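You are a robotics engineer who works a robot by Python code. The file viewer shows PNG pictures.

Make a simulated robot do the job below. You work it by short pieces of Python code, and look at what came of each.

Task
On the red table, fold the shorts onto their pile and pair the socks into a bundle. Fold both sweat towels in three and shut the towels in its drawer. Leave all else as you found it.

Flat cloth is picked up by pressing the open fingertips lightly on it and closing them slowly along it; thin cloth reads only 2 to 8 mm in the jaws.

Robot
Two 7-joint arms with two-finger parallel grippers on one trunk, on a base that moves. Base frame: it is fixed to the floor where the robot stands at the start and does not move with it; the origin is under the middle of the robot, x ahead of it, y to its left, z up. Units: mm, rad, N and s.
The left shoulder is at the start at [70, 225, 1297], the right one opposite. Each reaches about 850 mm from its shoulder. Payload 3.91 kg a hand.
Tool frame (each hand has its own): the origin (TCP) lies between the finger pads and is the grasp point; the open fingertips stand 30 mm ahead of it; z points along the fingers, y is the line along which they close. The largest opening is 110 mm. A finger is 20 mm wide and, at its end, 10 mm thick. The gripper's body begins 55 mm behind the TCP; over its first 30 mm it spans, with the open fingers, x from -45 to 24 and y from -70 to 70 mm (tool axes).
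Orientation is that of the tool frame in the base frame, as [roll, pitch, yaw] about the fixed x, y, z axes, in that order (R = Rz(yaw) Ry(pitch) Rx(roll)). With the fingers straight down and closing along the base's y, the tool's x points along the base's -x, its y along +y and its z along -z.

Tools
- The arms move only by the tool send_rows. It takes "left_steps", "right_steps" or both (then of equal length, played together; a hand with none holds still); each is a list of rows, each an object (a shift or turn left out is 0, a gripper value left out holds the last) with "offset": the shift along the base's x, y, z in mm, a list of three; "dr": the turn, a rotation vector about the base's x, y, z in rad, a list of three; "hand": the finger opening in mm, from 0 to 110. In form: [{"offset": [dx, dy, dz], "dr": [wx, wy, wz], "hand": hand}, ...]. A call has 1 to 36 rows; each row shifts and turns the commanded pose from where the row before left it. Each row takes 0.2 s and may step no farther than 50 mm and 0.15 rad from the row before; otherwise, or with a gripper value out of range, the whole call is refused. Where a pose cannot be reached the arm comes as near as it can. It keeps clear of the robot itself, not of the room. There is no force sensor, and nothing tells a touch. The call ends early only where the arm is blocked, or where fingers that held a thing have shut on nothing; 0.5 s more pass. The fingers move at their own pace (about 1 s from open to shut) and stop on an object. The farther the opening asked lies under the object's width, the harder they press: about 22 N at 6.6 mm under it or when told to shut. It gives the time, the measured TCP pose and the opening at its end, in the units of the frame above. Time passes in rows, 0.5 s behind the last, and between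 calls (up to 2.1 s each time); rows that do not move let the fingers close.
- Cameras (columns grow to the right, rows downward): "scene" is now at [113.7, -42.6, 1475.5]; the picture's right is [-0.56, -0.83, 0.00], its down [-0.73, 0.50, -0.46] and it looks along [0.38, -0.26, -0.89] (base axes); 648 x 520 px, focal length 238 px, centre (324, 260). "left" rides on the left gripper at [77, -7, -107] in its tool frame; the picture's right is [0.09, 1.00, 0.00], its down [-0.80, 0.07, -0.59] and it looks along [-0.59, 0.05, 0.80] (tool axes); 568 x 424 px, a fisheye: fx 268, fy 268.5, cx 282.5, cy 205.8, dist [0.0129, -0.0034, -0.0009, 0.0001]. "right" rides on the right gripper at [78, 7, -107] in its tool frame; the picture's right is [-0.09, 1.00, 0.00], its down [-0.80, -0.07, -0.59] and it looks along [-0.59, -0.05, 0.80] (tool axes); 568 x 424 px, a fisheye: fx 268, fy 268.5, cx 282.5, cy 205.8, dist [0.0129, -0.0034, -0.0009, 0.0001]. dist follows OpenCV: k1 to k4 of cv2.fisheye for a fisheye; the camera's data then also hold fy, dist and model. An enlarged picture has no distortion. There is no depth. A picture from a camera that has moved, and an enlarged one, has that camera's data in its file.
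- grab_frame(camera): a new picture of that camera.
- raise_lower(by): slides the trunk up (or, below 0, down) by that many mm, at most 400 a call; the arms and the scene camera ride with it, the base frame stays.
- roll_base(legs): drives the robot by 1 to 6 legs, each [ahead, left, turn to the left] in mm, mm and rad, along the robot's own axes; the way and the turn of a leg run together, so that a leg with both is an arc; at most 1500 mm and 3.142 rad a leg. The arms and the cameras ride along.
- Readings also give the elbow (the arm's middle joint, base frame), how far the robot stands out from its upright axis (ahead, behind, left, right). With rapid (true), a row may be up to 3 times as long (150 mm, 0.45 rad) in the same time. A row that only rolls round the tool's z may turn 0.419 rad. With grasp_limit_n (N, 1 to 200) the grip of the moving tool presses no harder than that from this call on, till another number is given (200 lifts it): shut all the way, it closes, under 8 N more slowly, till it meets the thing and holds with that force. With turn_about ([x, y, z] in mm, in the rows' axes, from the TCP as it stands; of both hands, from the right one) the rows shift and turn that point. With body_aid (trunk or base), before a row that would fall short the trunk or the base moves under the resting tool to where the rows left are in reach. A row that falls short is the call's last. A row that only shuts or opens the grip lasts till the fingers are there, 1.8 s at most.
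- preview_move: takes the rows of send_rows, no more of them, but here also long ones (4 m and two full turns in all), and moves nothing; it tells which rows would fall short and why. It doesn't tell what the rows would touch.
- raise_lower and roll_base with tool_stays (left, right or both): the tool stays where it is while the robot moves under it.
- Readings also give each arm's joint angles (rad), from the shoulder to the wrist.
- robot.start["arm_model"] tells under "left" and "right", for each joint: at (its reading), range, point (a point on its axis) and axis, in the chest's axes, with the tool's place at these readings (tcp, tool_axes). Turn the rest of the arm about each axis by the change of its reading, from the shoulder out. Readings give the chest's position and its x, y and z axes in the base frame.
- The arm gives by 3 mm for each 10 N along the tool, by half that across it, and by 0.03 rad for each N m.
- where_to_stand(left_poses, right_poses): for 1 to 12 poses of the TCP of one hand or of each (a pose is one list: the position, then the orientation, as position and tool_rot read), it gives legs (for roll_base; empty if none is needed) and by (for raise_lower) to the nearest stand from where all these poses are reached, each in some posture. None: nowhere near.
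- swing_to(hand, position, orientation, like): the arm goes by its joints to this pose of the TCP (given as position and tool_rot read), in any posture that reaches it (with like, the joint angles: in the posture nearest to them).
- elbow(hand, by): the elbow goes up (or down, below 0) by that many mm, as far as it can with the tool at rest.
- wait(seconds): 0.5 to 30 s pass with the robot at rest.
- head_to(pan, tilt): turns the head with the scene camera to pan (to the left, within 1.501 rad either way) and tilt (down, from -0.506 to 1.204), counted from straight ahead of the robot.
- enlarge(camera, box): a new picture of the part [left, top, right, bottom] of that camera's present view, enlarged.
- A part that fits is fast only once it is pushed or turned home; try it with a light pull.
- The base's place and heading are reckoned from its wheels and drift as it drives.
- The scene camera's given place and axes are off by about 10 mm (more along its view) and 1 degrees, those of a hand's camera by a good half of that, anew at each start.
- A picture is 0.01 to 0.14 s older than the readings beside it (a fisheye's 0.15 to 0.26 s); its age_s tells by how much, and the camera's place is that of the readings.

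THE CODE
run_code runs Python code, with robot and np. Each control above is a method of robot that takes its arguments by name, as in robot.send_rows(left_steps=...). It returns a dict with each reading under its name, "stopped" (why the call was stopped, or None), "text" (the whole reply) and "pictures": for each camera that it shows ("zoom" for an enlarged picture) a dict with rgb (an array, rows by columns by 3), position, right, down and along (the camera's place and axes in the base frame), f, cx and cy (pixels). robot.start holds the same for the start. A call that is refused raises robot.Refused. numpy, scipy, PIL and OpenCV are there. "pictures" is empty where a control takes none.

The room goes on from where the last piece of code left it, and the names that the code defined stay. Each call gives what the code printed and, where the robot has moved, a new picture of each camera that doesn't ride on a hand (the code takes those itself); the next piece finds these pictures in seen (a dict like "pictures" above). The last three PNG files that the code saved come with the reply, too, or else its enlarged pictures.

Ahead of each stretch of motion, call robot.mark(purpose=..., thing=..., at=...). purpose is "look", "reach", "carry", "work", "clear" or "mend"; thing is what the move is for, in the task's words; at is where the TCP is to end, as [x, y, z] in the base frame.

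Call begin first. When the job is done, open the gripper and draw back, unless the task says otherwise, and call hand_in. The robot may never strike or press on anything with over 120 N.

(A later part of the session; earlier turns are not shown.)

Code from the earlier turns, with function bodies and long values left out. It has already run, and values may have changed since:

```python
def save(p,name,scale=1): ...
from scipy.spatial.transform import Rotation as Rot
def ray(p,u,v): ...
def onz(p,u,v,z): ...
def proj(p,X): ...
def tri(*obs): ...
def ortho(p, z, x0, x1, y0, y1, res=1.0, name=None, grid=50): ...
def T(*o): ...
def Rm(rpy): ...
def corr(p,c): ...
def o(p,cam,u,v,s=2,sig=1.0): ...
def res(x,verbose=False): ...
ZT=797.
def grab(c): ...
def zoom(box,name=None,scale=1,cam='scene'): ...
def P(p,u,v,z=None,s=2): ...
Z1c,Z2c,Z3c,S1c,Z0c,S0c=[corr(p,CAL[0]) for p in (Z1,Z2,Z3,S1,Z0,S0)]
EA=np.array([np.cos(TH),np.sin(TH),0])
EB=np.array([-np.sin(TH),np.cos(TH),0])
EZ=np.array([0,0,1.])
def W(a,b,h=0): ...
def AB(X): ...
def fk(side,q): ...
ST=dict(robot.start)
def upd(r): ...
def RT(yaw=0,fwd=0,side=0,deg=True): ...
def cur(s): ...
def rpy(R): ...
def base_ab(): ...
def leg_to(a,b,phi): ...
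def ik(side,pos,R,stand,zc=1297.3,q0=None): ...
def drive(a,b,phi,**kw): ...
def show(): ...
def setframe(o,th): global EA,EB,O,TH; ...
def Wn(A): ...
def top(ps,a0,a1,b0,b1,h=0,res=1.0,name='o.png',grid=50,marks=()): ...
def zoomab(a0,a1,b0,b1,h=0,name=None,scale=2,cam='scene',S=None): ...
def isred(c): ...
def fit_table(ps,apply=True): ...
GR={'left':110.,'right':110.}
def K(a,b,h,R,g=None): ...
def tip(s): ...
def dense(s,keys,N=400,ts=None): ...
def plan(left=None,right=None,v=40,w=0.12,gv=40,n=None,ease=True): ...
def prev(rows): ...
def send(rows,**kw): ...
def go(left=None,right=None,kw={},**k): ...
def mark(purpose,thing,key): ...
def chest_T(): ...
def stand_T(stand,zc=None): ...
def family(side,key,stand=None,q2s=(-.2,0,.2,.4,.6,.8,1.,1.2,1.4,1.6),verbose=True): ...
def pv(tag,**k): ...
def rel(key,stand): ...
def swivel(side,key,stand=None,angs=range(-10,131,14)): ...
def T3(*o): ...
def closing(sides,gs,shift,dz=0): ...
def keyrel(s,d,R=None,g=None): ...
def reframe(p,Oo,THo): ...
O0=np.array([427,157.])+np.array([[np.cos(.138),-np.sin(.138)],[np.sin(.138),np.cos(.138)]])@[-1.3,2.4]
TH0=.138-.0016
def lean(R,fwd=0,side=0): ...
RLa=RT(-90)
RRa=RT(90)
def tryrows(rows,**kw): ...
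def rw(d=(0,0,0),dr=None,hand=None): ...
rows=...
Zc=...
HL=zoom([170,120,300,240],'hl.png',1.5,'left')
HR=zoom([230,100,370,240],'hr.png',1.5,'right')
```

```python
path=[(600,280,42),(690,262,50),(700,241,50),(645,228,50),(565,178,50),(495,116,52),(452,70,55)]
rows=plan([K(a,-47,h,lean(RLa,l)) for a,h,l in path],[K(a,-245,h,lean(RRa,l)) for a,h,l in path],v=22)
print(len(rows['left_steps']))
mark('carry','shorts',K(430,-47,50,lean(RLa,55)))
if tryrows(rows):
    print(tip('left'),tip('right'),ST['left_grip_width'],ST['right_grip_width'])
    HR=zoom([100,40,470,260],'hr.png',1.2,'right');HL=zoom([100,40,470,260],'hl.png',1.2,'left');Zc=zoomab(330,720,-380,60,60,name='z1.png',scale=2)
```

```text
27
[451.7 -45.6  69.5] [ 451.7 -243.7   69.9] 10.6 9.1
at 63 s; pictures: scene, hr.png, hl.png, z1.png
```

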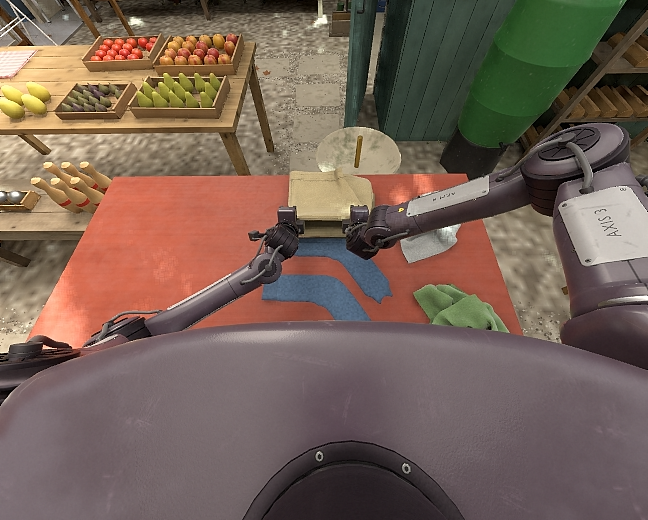

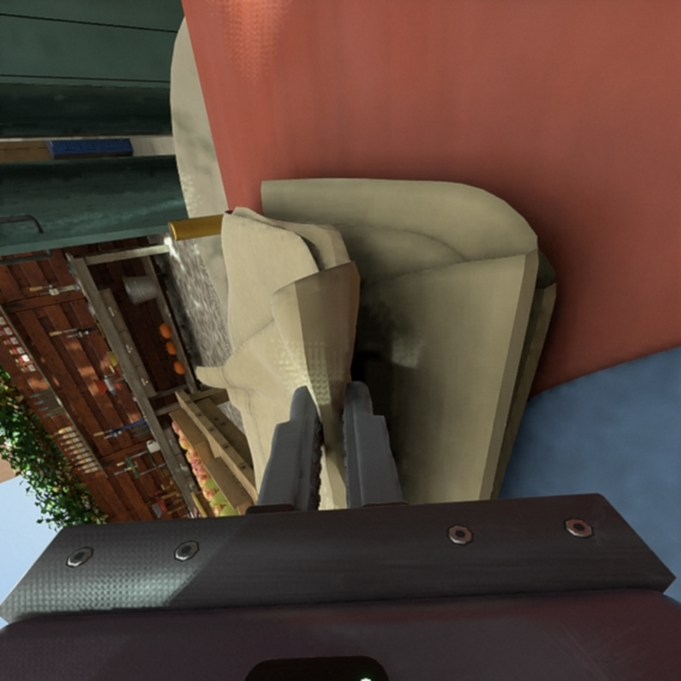

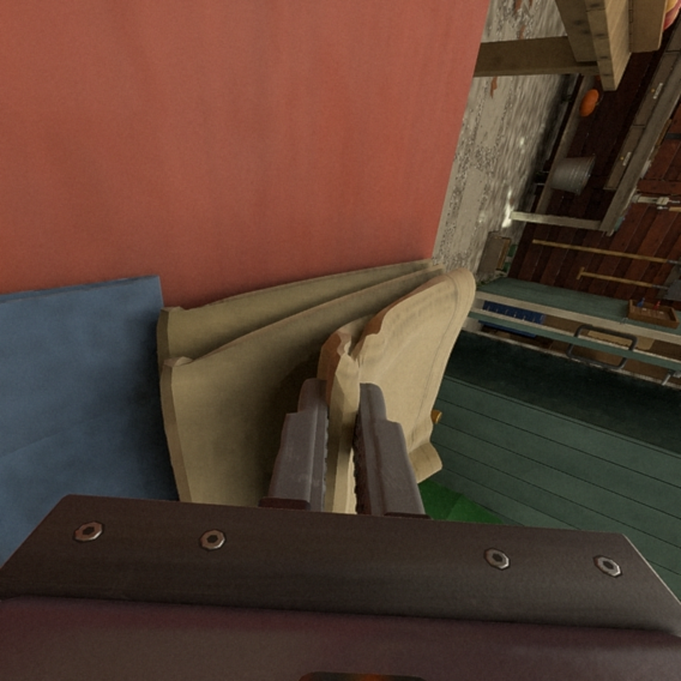

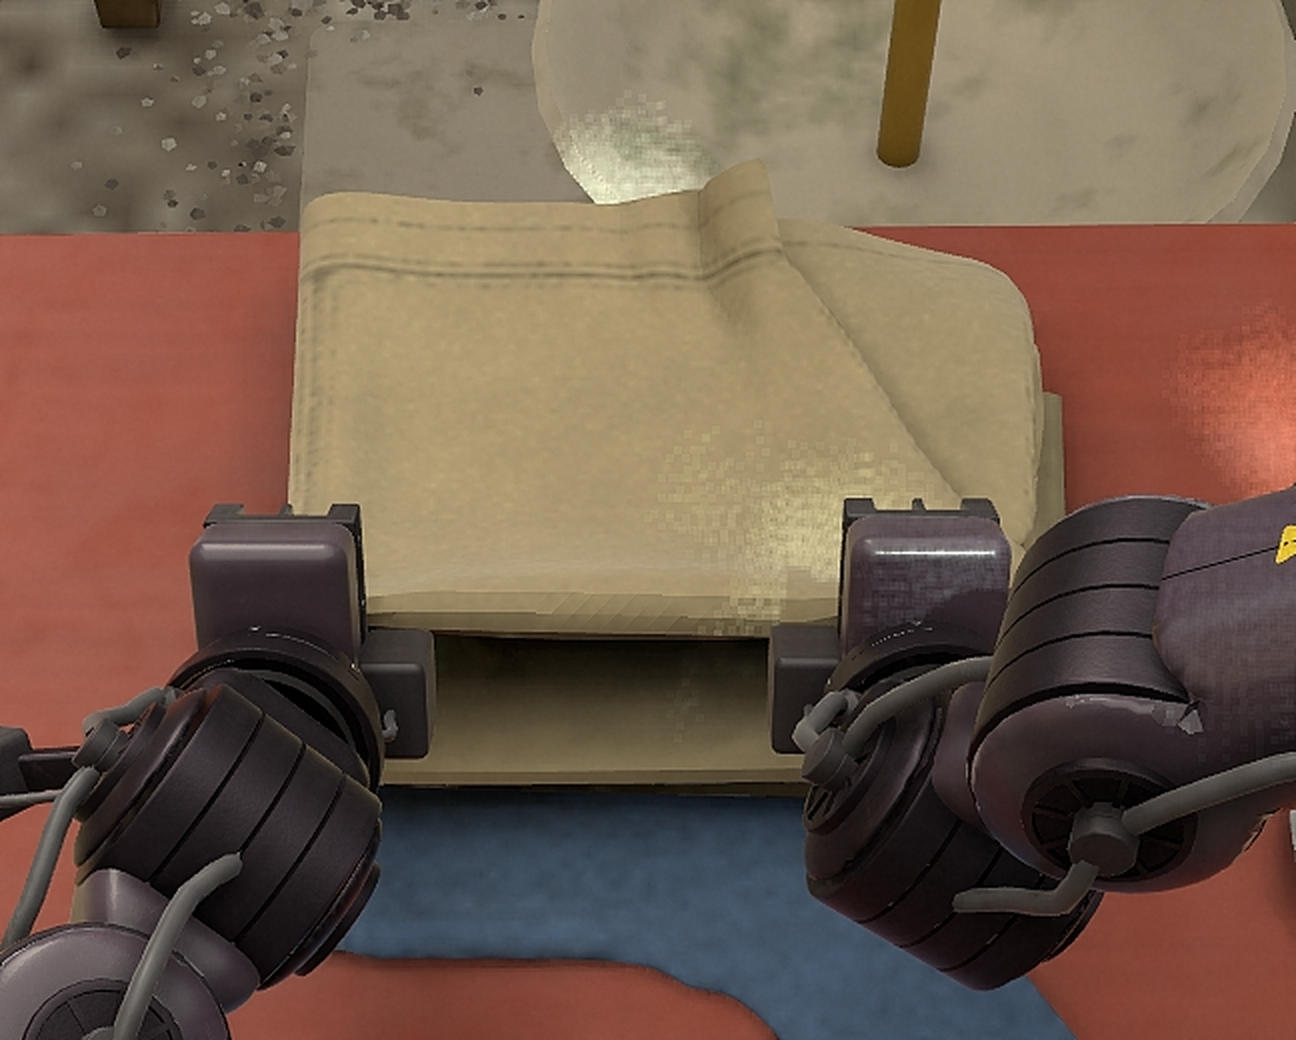

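```python
print([AB(P(Zc,u,v,ZT+h)) for u,v,h in[(330,194,62),(600,204,55),(1000,268,38),(600,632,80),(600,775,32),(295,450,55)]])
rows=plan([K(424,-46,52,lean(RLa,57))],[K(424,-244,52,lean(RRa,57))],n=3)
tryrows(rows)
mark('clear','shorts',K(330,-46,110,lean(RLa,45)))
rows=plan([K(385,-46,64,lean(RLa,57)),K(340,-30,105,lean(RLa,45))],[K(385,-244,64,lean(RRa,57)),K(340,-260,105,lean(RRa,45))],v=22)
rows={k:[rw((3,0,5),hand=28),rw(),rw()]+v for k,v in rows.items()}
tryrows(rows);print(tip('left'),tip('right'))
HR=zoom([100,40,470,260],'hr.png',1.2,'right');HL=zoom([100,40,470,260],'hl.png',1.2,'left');Zc=zoomab(330,720,-380,60,60,name='z1.png',scale=2)
```

```text
[array([655.3, -31. ,  62. ]), array([ 655.7, -141. ,   55. ]), array([ 635.6, -305.5,   38. ]), array([ 423.7, -143.1,   80. ]), array([ 394.8, -142.3,   32. ]), array([527.8, -24.6,  55. ])]
[343.  -29.8 110.3] [ 344.1 -260.3  110.4]
at 67 s; pictures: scene, hr.png, hl.png, z1.png
```

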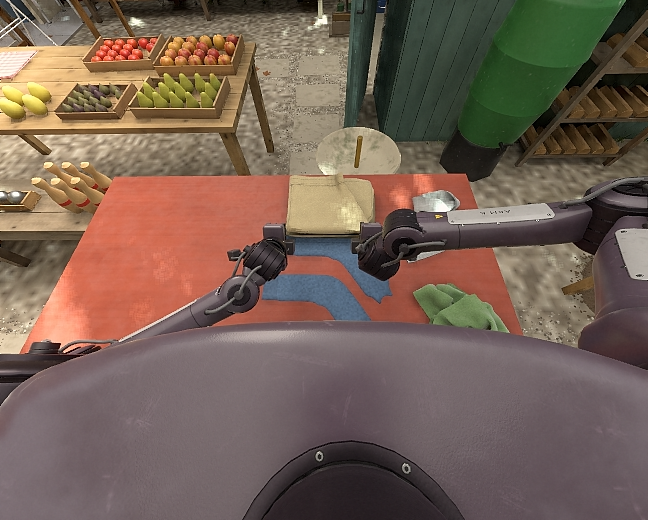

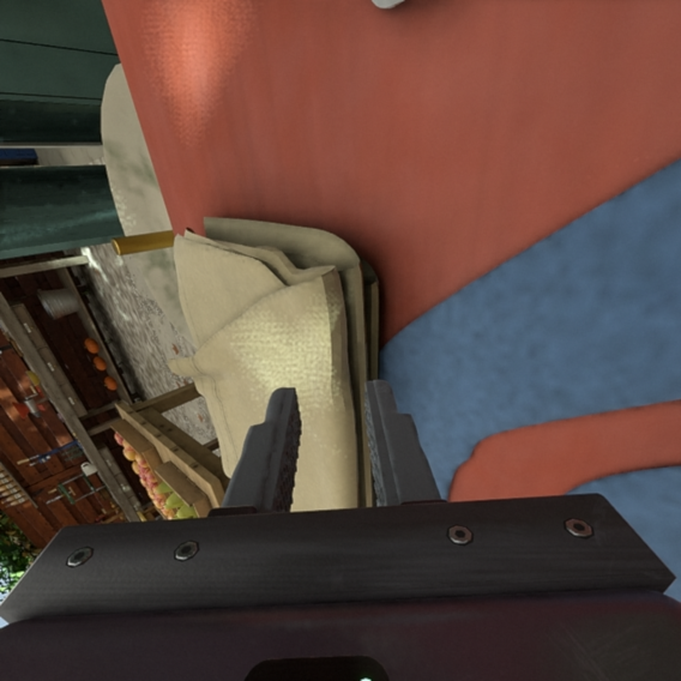

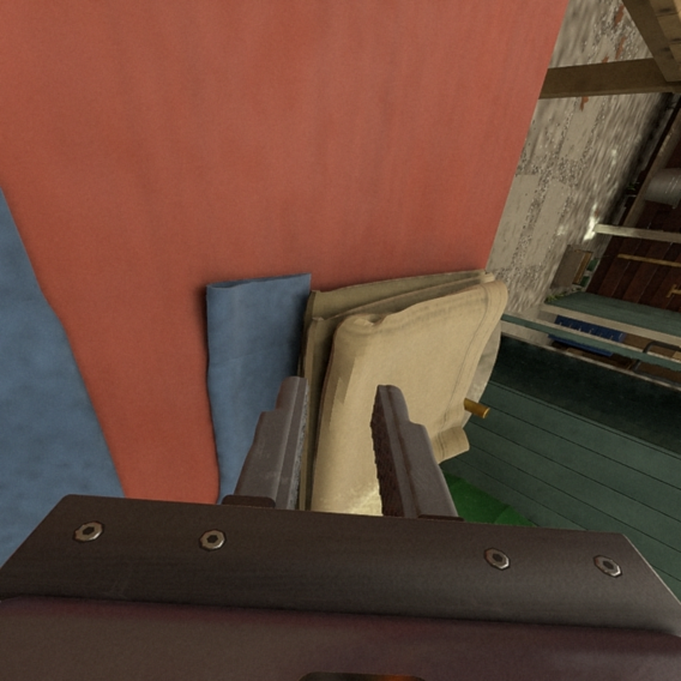

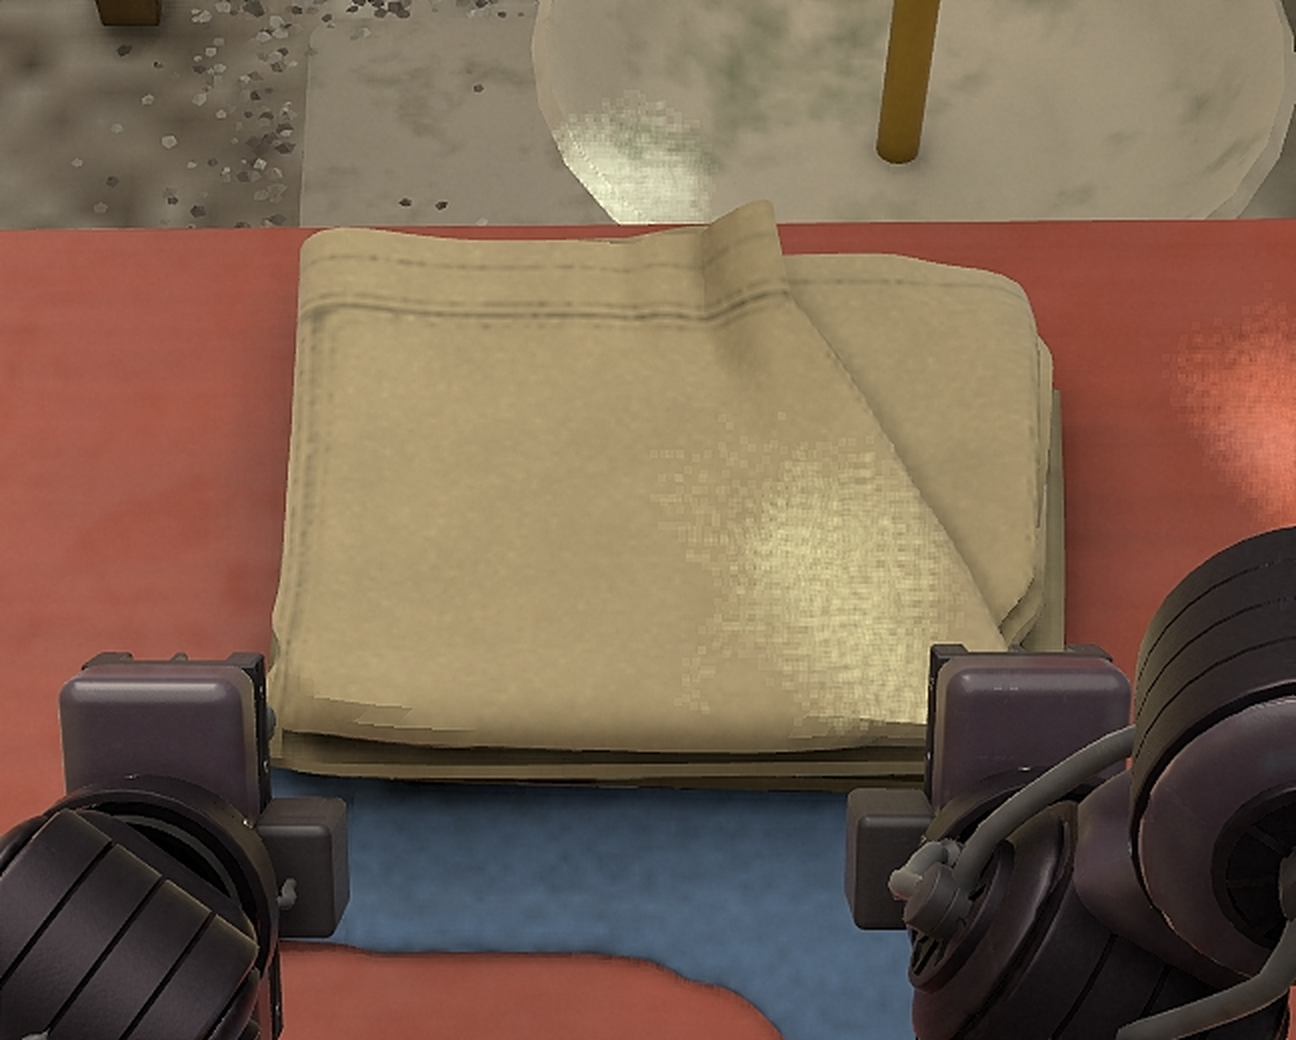

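```python
mark('reach','socks',W(372,-35,60))
drive(-265,-150,0)
S=grab('scene');Za=zoomab(-30,740,100,740);Zb=zoomab(-30,740,-740,-300);fit_table([S,Za,Zb]);show()
Zc=zoomab(0,440,-380,80,0)
Z3n=reframe(Z3c,O0,TH0)
top([S,Zc],0,460,-400,100,h=4,res=.5)
top([reframe(S0c,O0,TH0),reframe(Z0c,O0,TH0)],0,460,-400,100,h=4,res=.5,name='o2.png')
```

```text
drive None (array([-267.2, -148.8]), np.float64(0.4))
table shift [-2.0987  0.3141  0.0027] [(92, 86, -0.8), (102, 102, -0.5), (87, 77, -0.4), (64, 64, -0.4)]
left [195.7  -9.2 131.7] z [ 0.71  0.01 -0.7 ] y [ 0.7  -0.    0.71] grip 27.7 q [ 0.09  0.74 -0.9   2.13  0.46 -1.13 -0.91] elb [-161.7  267.3  271. ]
right [ 197.4 -239.2  132. ] z [ 0.71  0.   -0.71] y [-0.71  0.   -0.71] grip 28.1 q [ 1.29  0.65 -1.88  2.05 -0.85 -1.16  1.07] elb [  45.4 -540.1  426. ]
base (array([-265.5, -148.4]), np.float64(0.2)) chest z 1297.8 t 68.4
at 68 s; pictures: scene, o.png, o2.png
```

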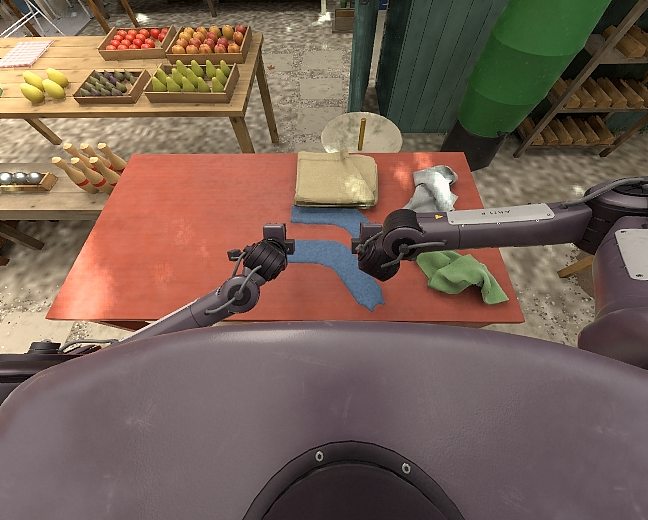

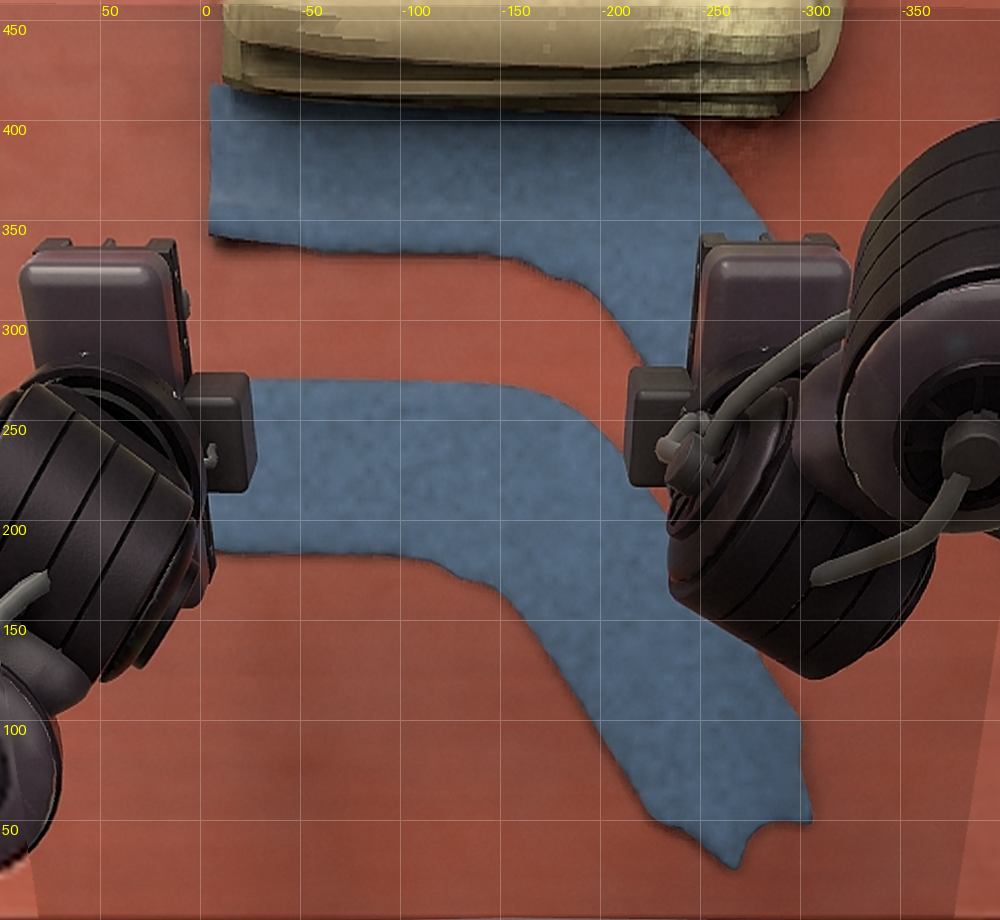

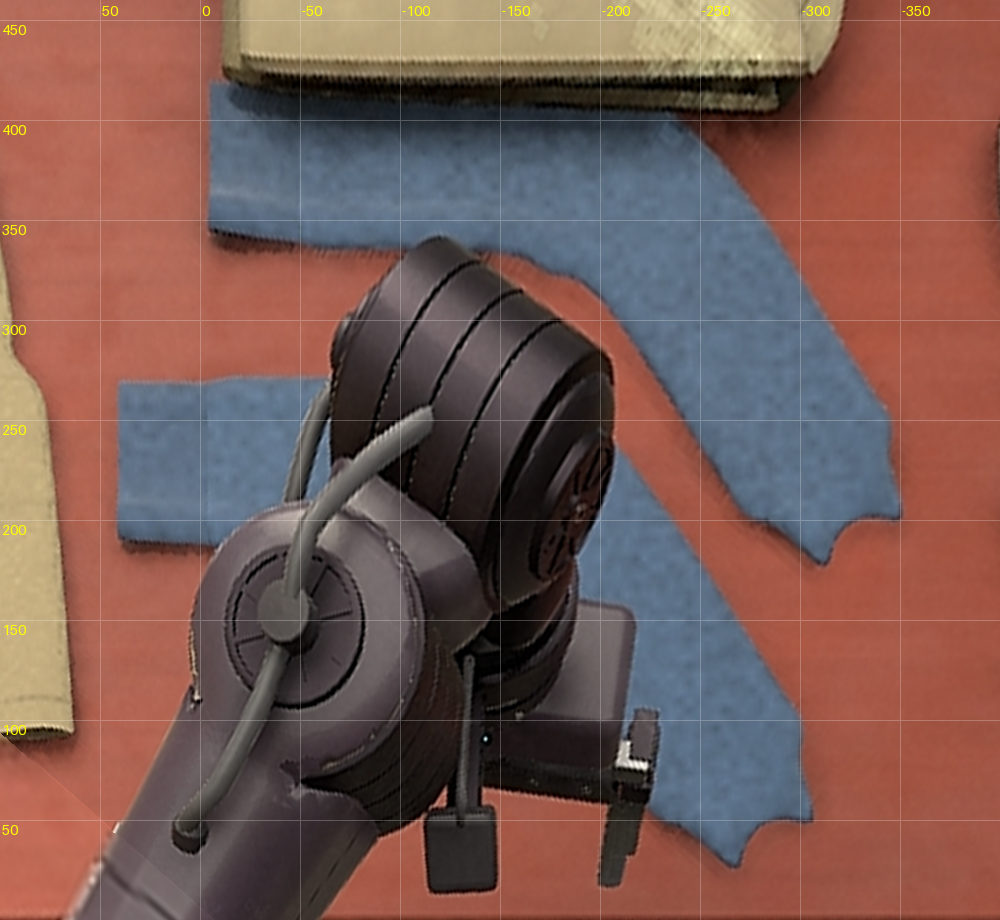

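```python
uf=np.array([-0.83,-0.558]);UF=uf[0]*EA+uf[1]*EB
RLs=RT(0,14);RRs=RT(124)
kl=K(380,-41,22,RLs,56);kr=K(229,-303.5,20,RRs,56)
rows=plan([K(320,-10,100,lean(RT(-35),28),50),kl],[K(232,-285,80,lean(RT(110),15),50),kr],v=45,w=.14)
mark('reach','far sock',kl)
if tryrows(rows):
    show();HL=zoom([100,40,470,260],'hl.png',1.2,'left');HR=zoom([100,40,470,260],'hr.png',1.2,'right')
    Zc=zoomab(0,440,-380,80,0,'z1.png',1.5)
```

```text
left [372.5 -42.1  50.5] z [ 0.24  0.   -0.97] y [-0.  1.  0.] grip 54.3 q [ 0.53 -0.19 -0.19  1.02  0.48 -1.3  -0.23] elb [-27.1  16.  258. ]
right [ 230.  -303.2   50.2] z [-0.  0. -1.] y [-0.83 -0.56  0.  ] grip 55.9 q [ 1.35  0.53 -1.87  1.42 -1.14 -0.13  0.3 ] elb [  67.  -508.3  437. ]
base (array([-265.4, -148.4]), np.float64(0.2)) chest z 1297.4 t 72.0
at 72 s; pictures: scene, hl.png, hr.png, z1.png
```

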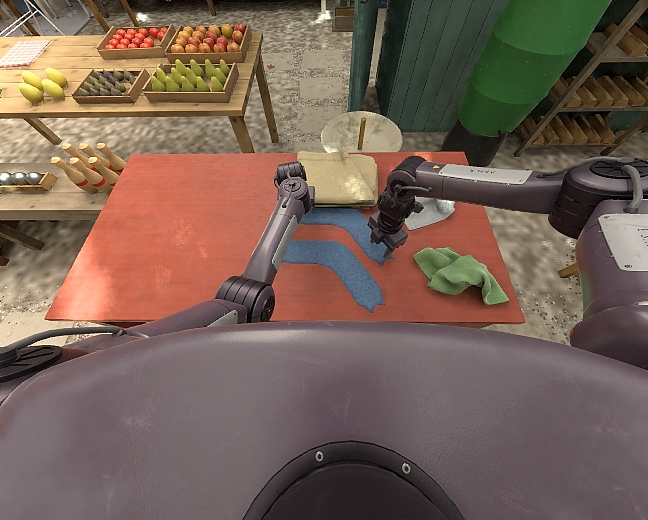

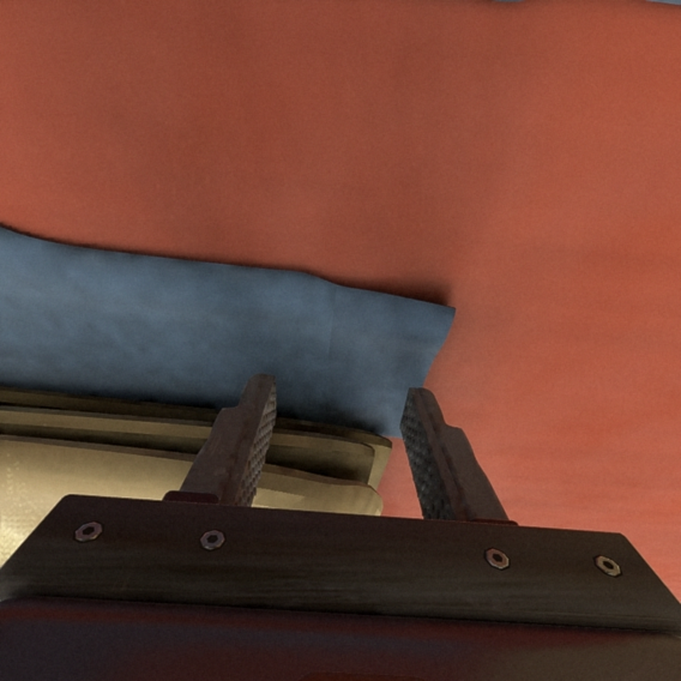

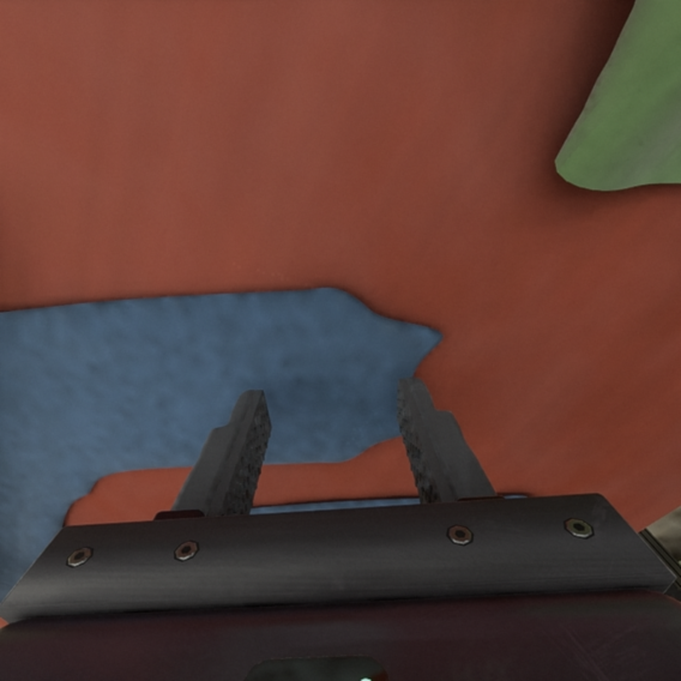

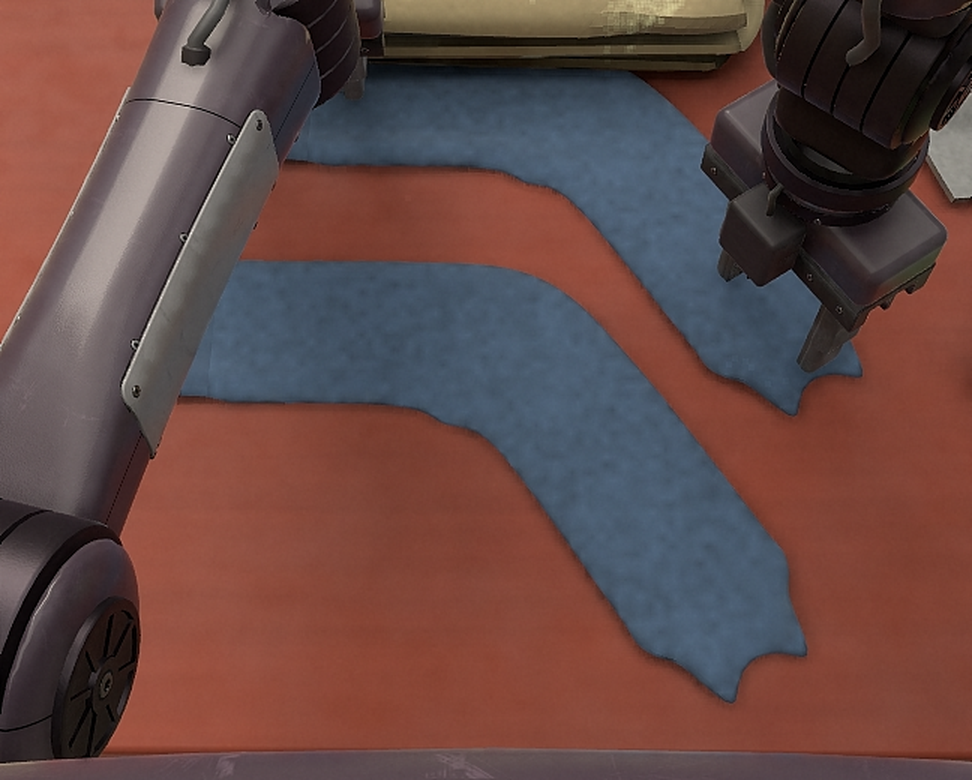

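```python
print([AB(P(HL,u,v,ZT+5,1.2)) for u,v in[(455,308),(425,380),(401,436)]],[AB(P(HR,u,v,ZT+4,1.2)) for u,v in[(441,336),(418,368)]])
kl=K(376,-42,4.5,RLs);kr=K(230,-303,2.2,RRs)
go([kl],[kr],n=3);print(tip('left'),tip('right'))
mark('work','far sock',kl)
send(closing(['left','right'],[49,42,35,28,21,14,0],{'left':-EB,'right':-UF}));print(tip('left'),tip('right'),ST['left_grip_width'],ST['right_grip_width'])
HL=zoom([130,60,440,250],'hl.png',1.2,'left');HR=zoom([130,60,440,250],'hr.png',1.2,'right')
```

```text
[array([342.5,  -2.9,   5. ]), array([377.3,  -4.3,   5. ]), array([416.2,  -6.2,   5. ])] [array([ 201.6, -346.8,    4. ]), array([ 201.4, -330.3,    4. ])]
[376.5 -42.8   7.5] [ 229.8 -302.9    4.8]
[376.3 -66.2   7.5] [ 249.2 -290.1    4.9] 4.2 4.2
at 76 s; pictures: scene, hl.png, hr.png
```

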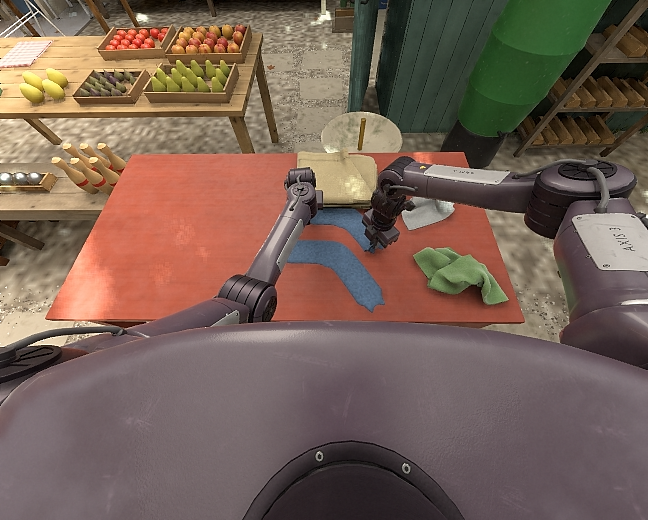

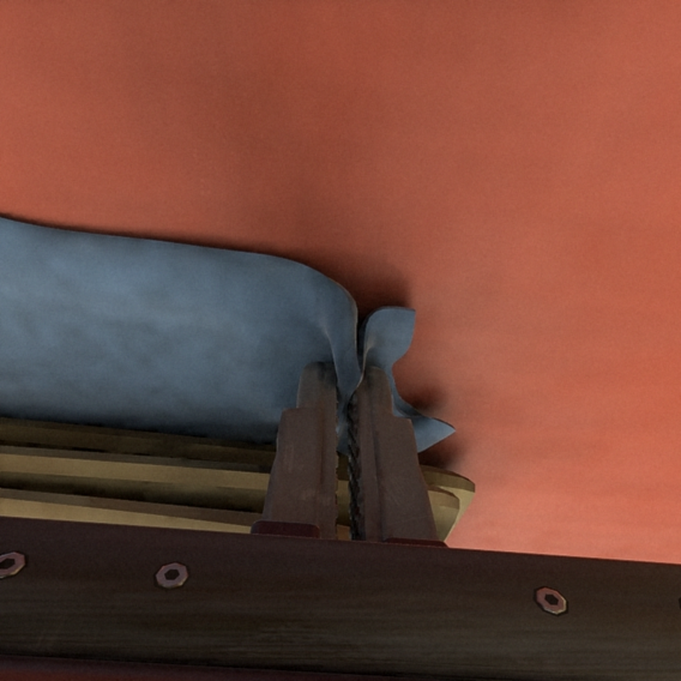

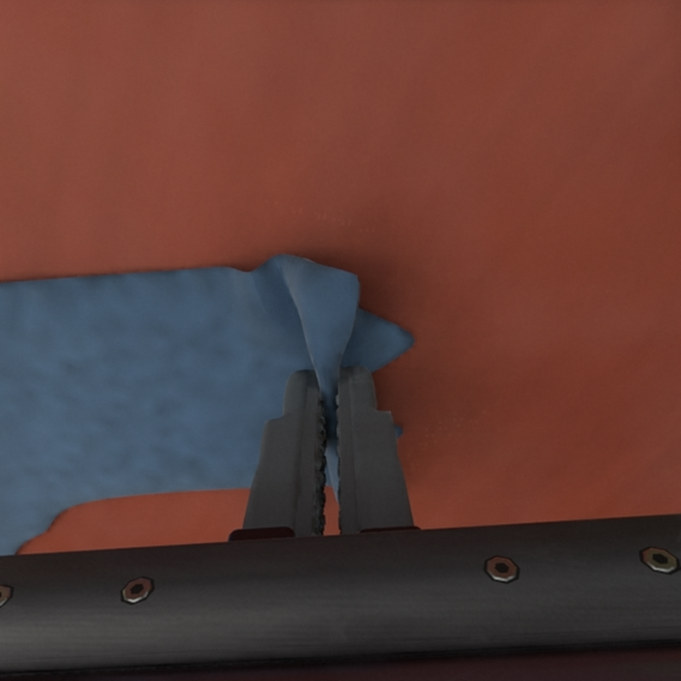

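```python
show(); print(tip('left'),tip('right'))
pl=np.array([376.3,-66.2]);pr=np.array([249.2,-290.1]);dAB=np.array([-151,45.])
def both(seq,RL_,RR2):
    return [K(*(pl+d),h+2,RL_) for d,h in seq],[K(*(pr+d),h,RR2) for d,h in seq]
seq=[(np.array([-8,0]),18),(np.array([-38,6]),36),(np.array([-85,28]),85),(np.array([-122,42]),72)]
l,r_=both(seq,RLs,RRs);rows=plan(l,r_,v=22);prev(rows)
```

```text
left [368.8 -66.3  36.6] z [ 0.25  0.   -0.97] y [0. 1. 0.] grip 4.2 q [ 0.54 -0.2  -0.24  0.95  0.41 -1.26 -0.11] elb [-25.8  11.8 260. ]
right [ 249.  -290.1   34.9] z [ 0.01  0.   -1.  ] y [-0.83 -0.56 -0.01] grip 4.2 q [ 1.32  0.44 -1.87  1.28 -1.11 -0.11  0.26] elb [  75.4 -483.3  427. ]
base (array([-265.4, -148.3]), np.float64(0.2)) chest z 1298.2 t 75.5
[376.3 -66.2   7.5] [ 249.2 -290.1    4.9]
9 rows; every row is in reach
at 76 s; pictures: scene
```

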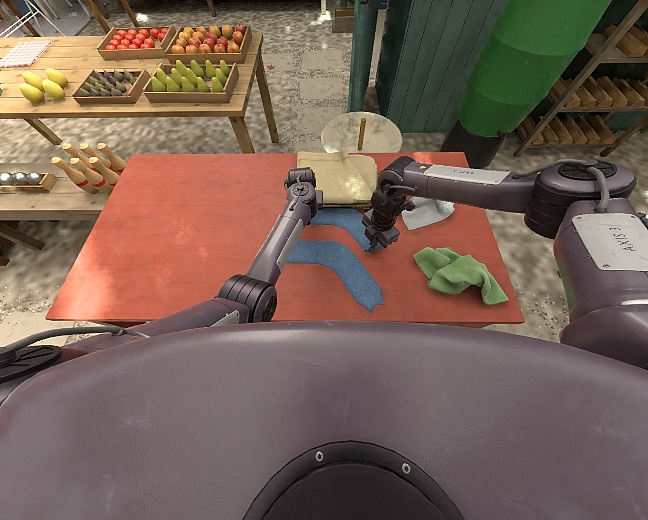

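```python
mark('carry','far sock',K(*(pl+dAB),14,RLs))
send(rows);print(tip('left'),tip('right'),ST['left_grip_width'],ST['right_grip_width'])
Zc=zoomab(0,460,-380,80,60,'z1.png',2)
HL=zoom([60,20,510,280],'hl.png',1.2,'left');HR=zoom([60,20,510,280],'hr.png',1.2,'right')
```

```text
[254.4 -24.   72.1] [ 127.5 -247.    69.6] 4.2 4.2
at 79 s; pictures: scene, z1.png, hl.png, hr.png
```

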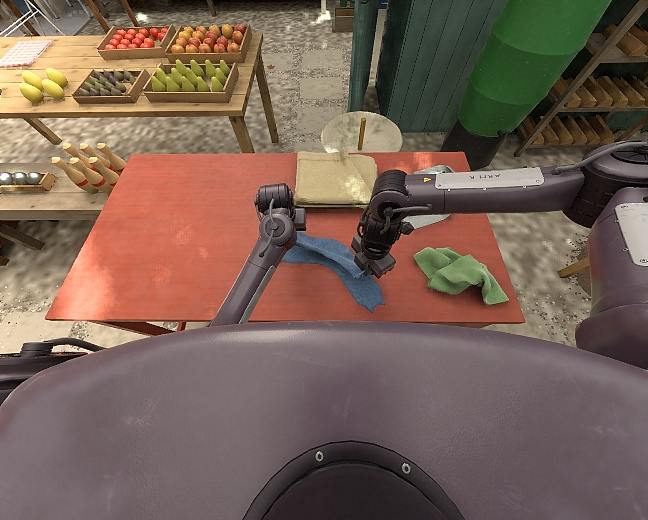

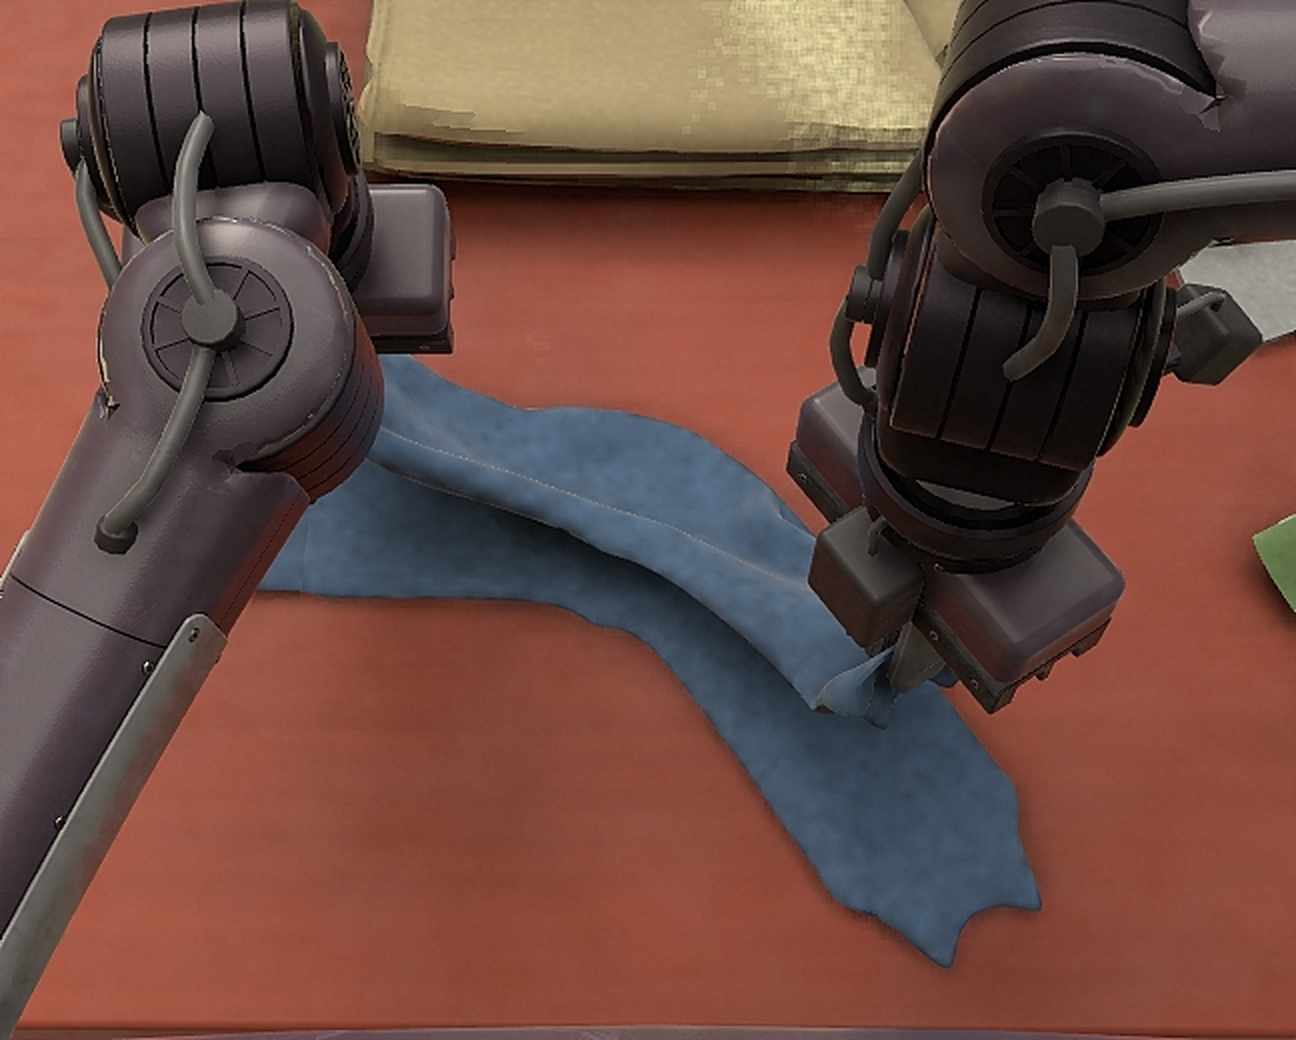

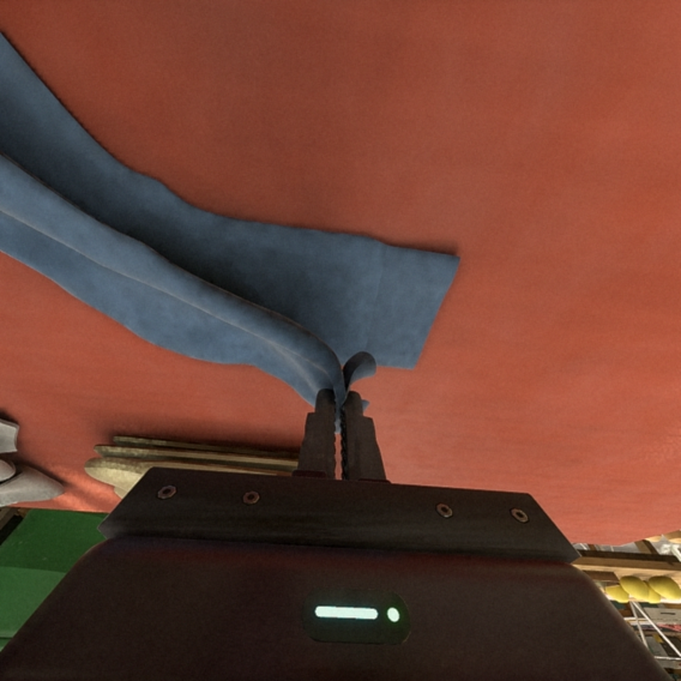

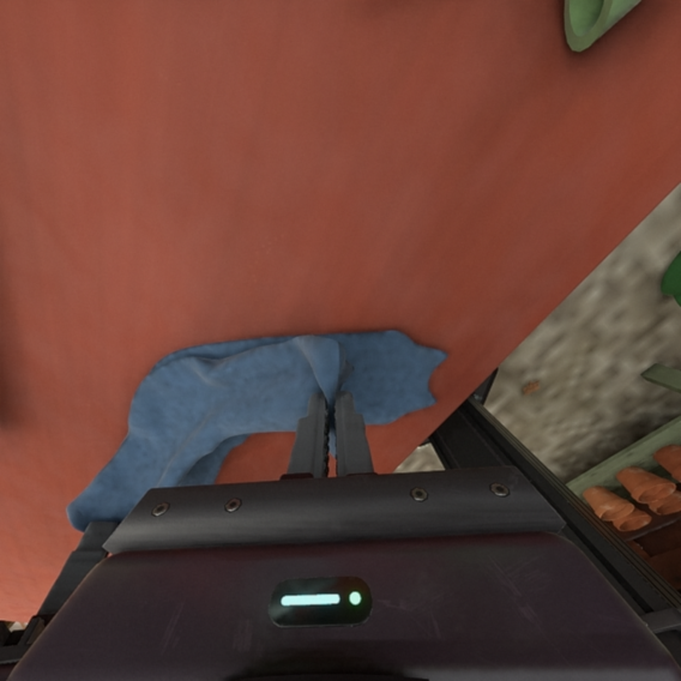

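```python
seq=[(np.array([-142,45]),42),(np.array([-152,45]),11.5)]
l,r_=both(seq,RLs,RRs)
if tryrows(plan(l,r_,v=20)):
    print(tip('left'),tip('right'))
    Zc=zoomab(0,460,-380,80,30,'z0.png',1.5)
    def opening(sides,gs,shift):
        rows={}
        for s in sides:
            g0=ST[s+'_grip_width'];L=[];pend=0
            for g in gs:
                L.append({'offset':(np.array(shift[s])*pend).round(2).tolist(),'hand':float(g)});pend=(g-g0)/2;g0=g
            L.append({'offset':(np.array(shift[s])*pend).round(2).tolist()});rows[s+'_steps']=L
        return rows
    mark('clear','far sock',K(224,5,14,RLs))
    send(opening(['left','right'],[18,32,46,58],{'left':EB,'right':UF}));print(tip('left'),tip('right'))
    HL=zoom([100,40,470,260],'hl.png',1.2,'left');HR=zoom([100,40,470,260],'hr.png',1.2,'right');Zc=zoomab(0,330,-350,80,30,'z1.png',2)
```

```text
[224.5 -21.5  14.1] [  96.8 -245.5   10.9]
[223.7   5.5  12.9] [  75.1 -260.5   10.7]
at 83 s; pictures: scene, hl.png, hr.png, z1.png
```

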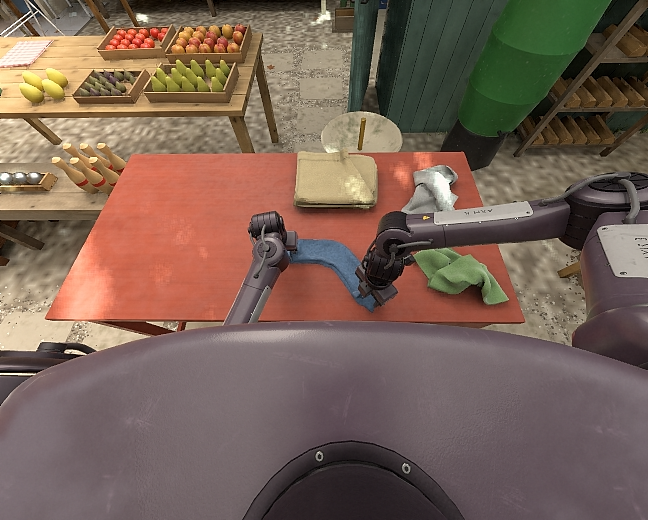

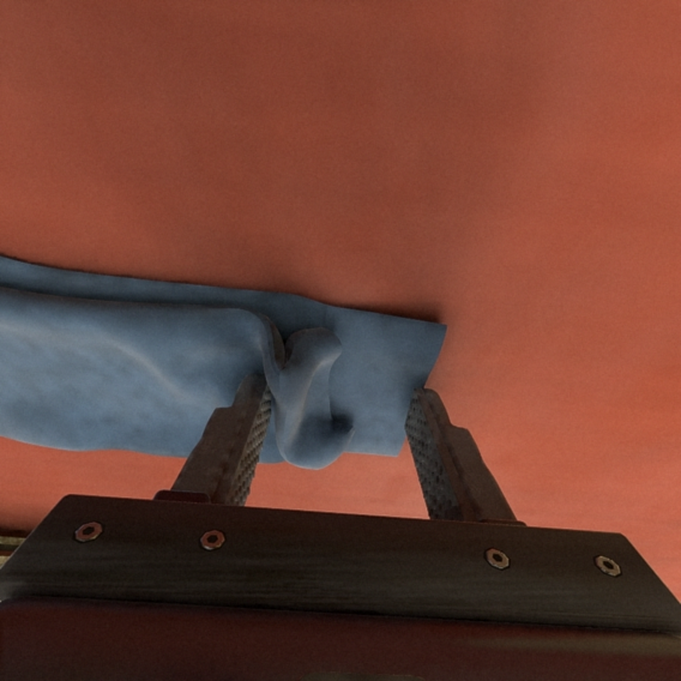

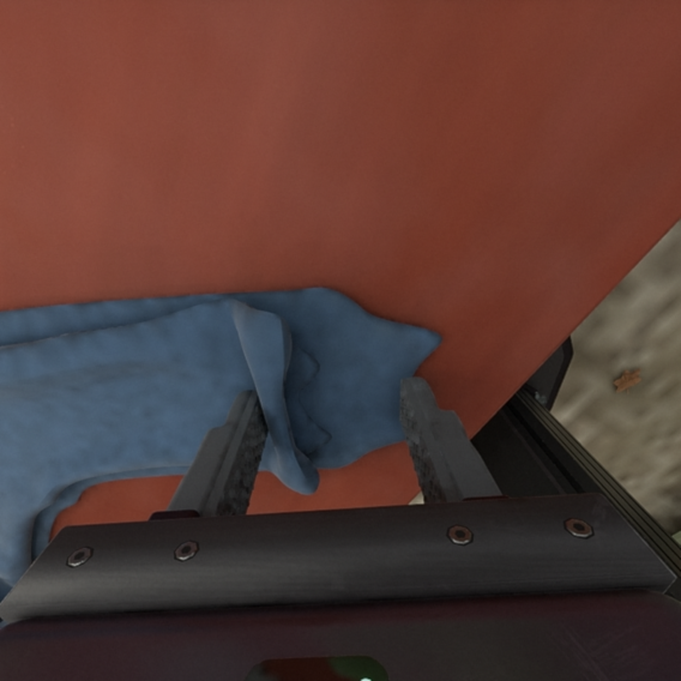

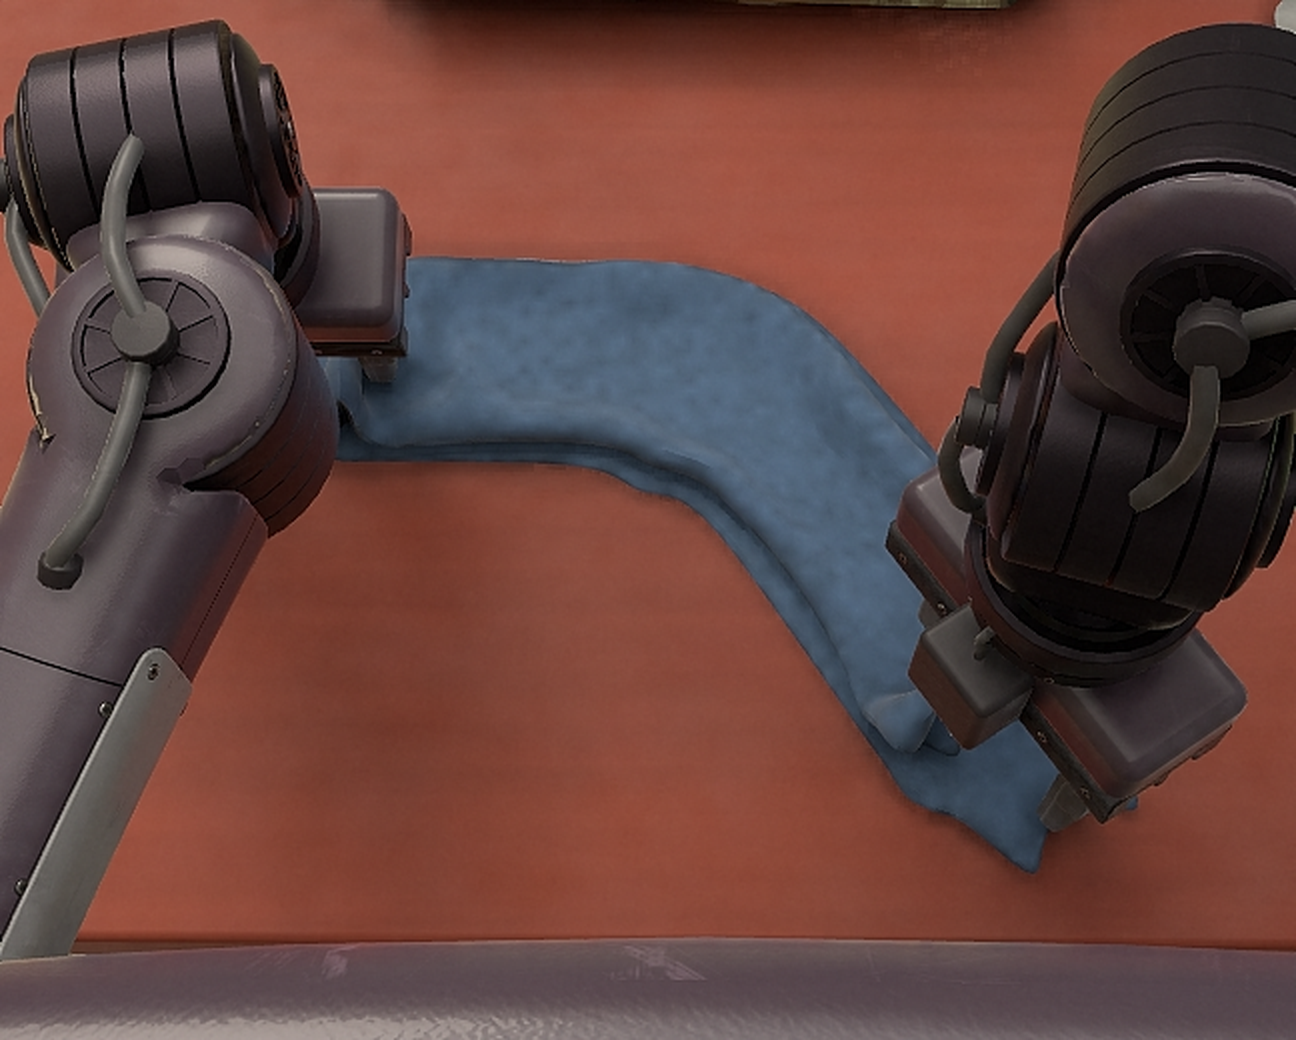

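```python
def keys2rows(s,keys,start=None):
    p,R=start or cur(s);L=[]
    for k in keys:
        r={'offset':(k[0]-p).round(2).tolist(),'dr':Rot.from_matrix(k[1]@R.T).as_rotvec().round(5).tolist()}
        if k[2] is not None: r['hand']=float(k[2])
        L.append(r);p,R=k[0],k[1]
    return L
def pinchkey(a,b,yaw,fwd,g,hin,hout,sgn=1,cap=8):
    "a,b: inner finger's face; the outer finger lies toward sgn * tool y"
    t=min(cap,np.degrees(np.arcsin((hin-hout)/(g+10))));R=RT(yaw,fwd,-sgn*t)
    c=W(a,b,hin+10*np.sin(np.radians(fwd)))+sgn*R[:,1]*g/2+EZ*(-5*np.sin(np.radians(t)))
    return (c-30*R[:,2],R,None)
def pinchrows(s,a,b,yaw,fwd,gs,hin,hout,sgn=1,gend=12):
    g0=GR[s];ks=[pinchkey(a,b,yaw,fwd,g0,hin,hout,sgn)];prevg=g0
    for g in gs:
        k=pinchkey(a,b,yaw,fwd,prevg,hin,hout,sgn);ks.append((k[0],k[1],g));prevg=max(g,gend)
    ks.append(pinchkey(a,b,yaw,fwd,prevg,hin,hout,sgn))
    return keys2rows(s,ks),ks[-1]
gs=[51,44,37,30,24,18,0]
rl,cl=pinchrows('left',224,-23.5,0,14,gs,6.2,1.9);rr,cr=pinchrows('right',99,-244.3,124,0,gs,6.2,1.9)
print(rl[0],rr[0])
mark('work','socks',cl)
tryrows({'left_steps':rl[:1]+[rw()]+rl[1:],'right_steps':rr[:1]+[rw()]+rr[1:]})
print(tip('left'),tip('right'),ST['left_grip_width'],ST['right_grip_width'])
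HL=zoom([130,60,440,250],'hl.png',1.2,'left');HR=zoom([130,60,440,250],'hr.png',1.2,'right');Zc=zoomab(0,330,-350,80,30,'z1.png',1.5)
```

```text
{'offset': [-0.2, 1.99, -6.48], 'dr': [-0.06682, -0.01689, -0.00167]} {'offset': [-1.43, -1.22, -6.71], 'dr': [0.04108, -0.04606, 0.00364]}
[224.6 -17.4   9.1] [  94.  -247.9    6.3] 6.8 8.0
at 89 s; pictures: scene, hl.png, hr.png, z1.png
```

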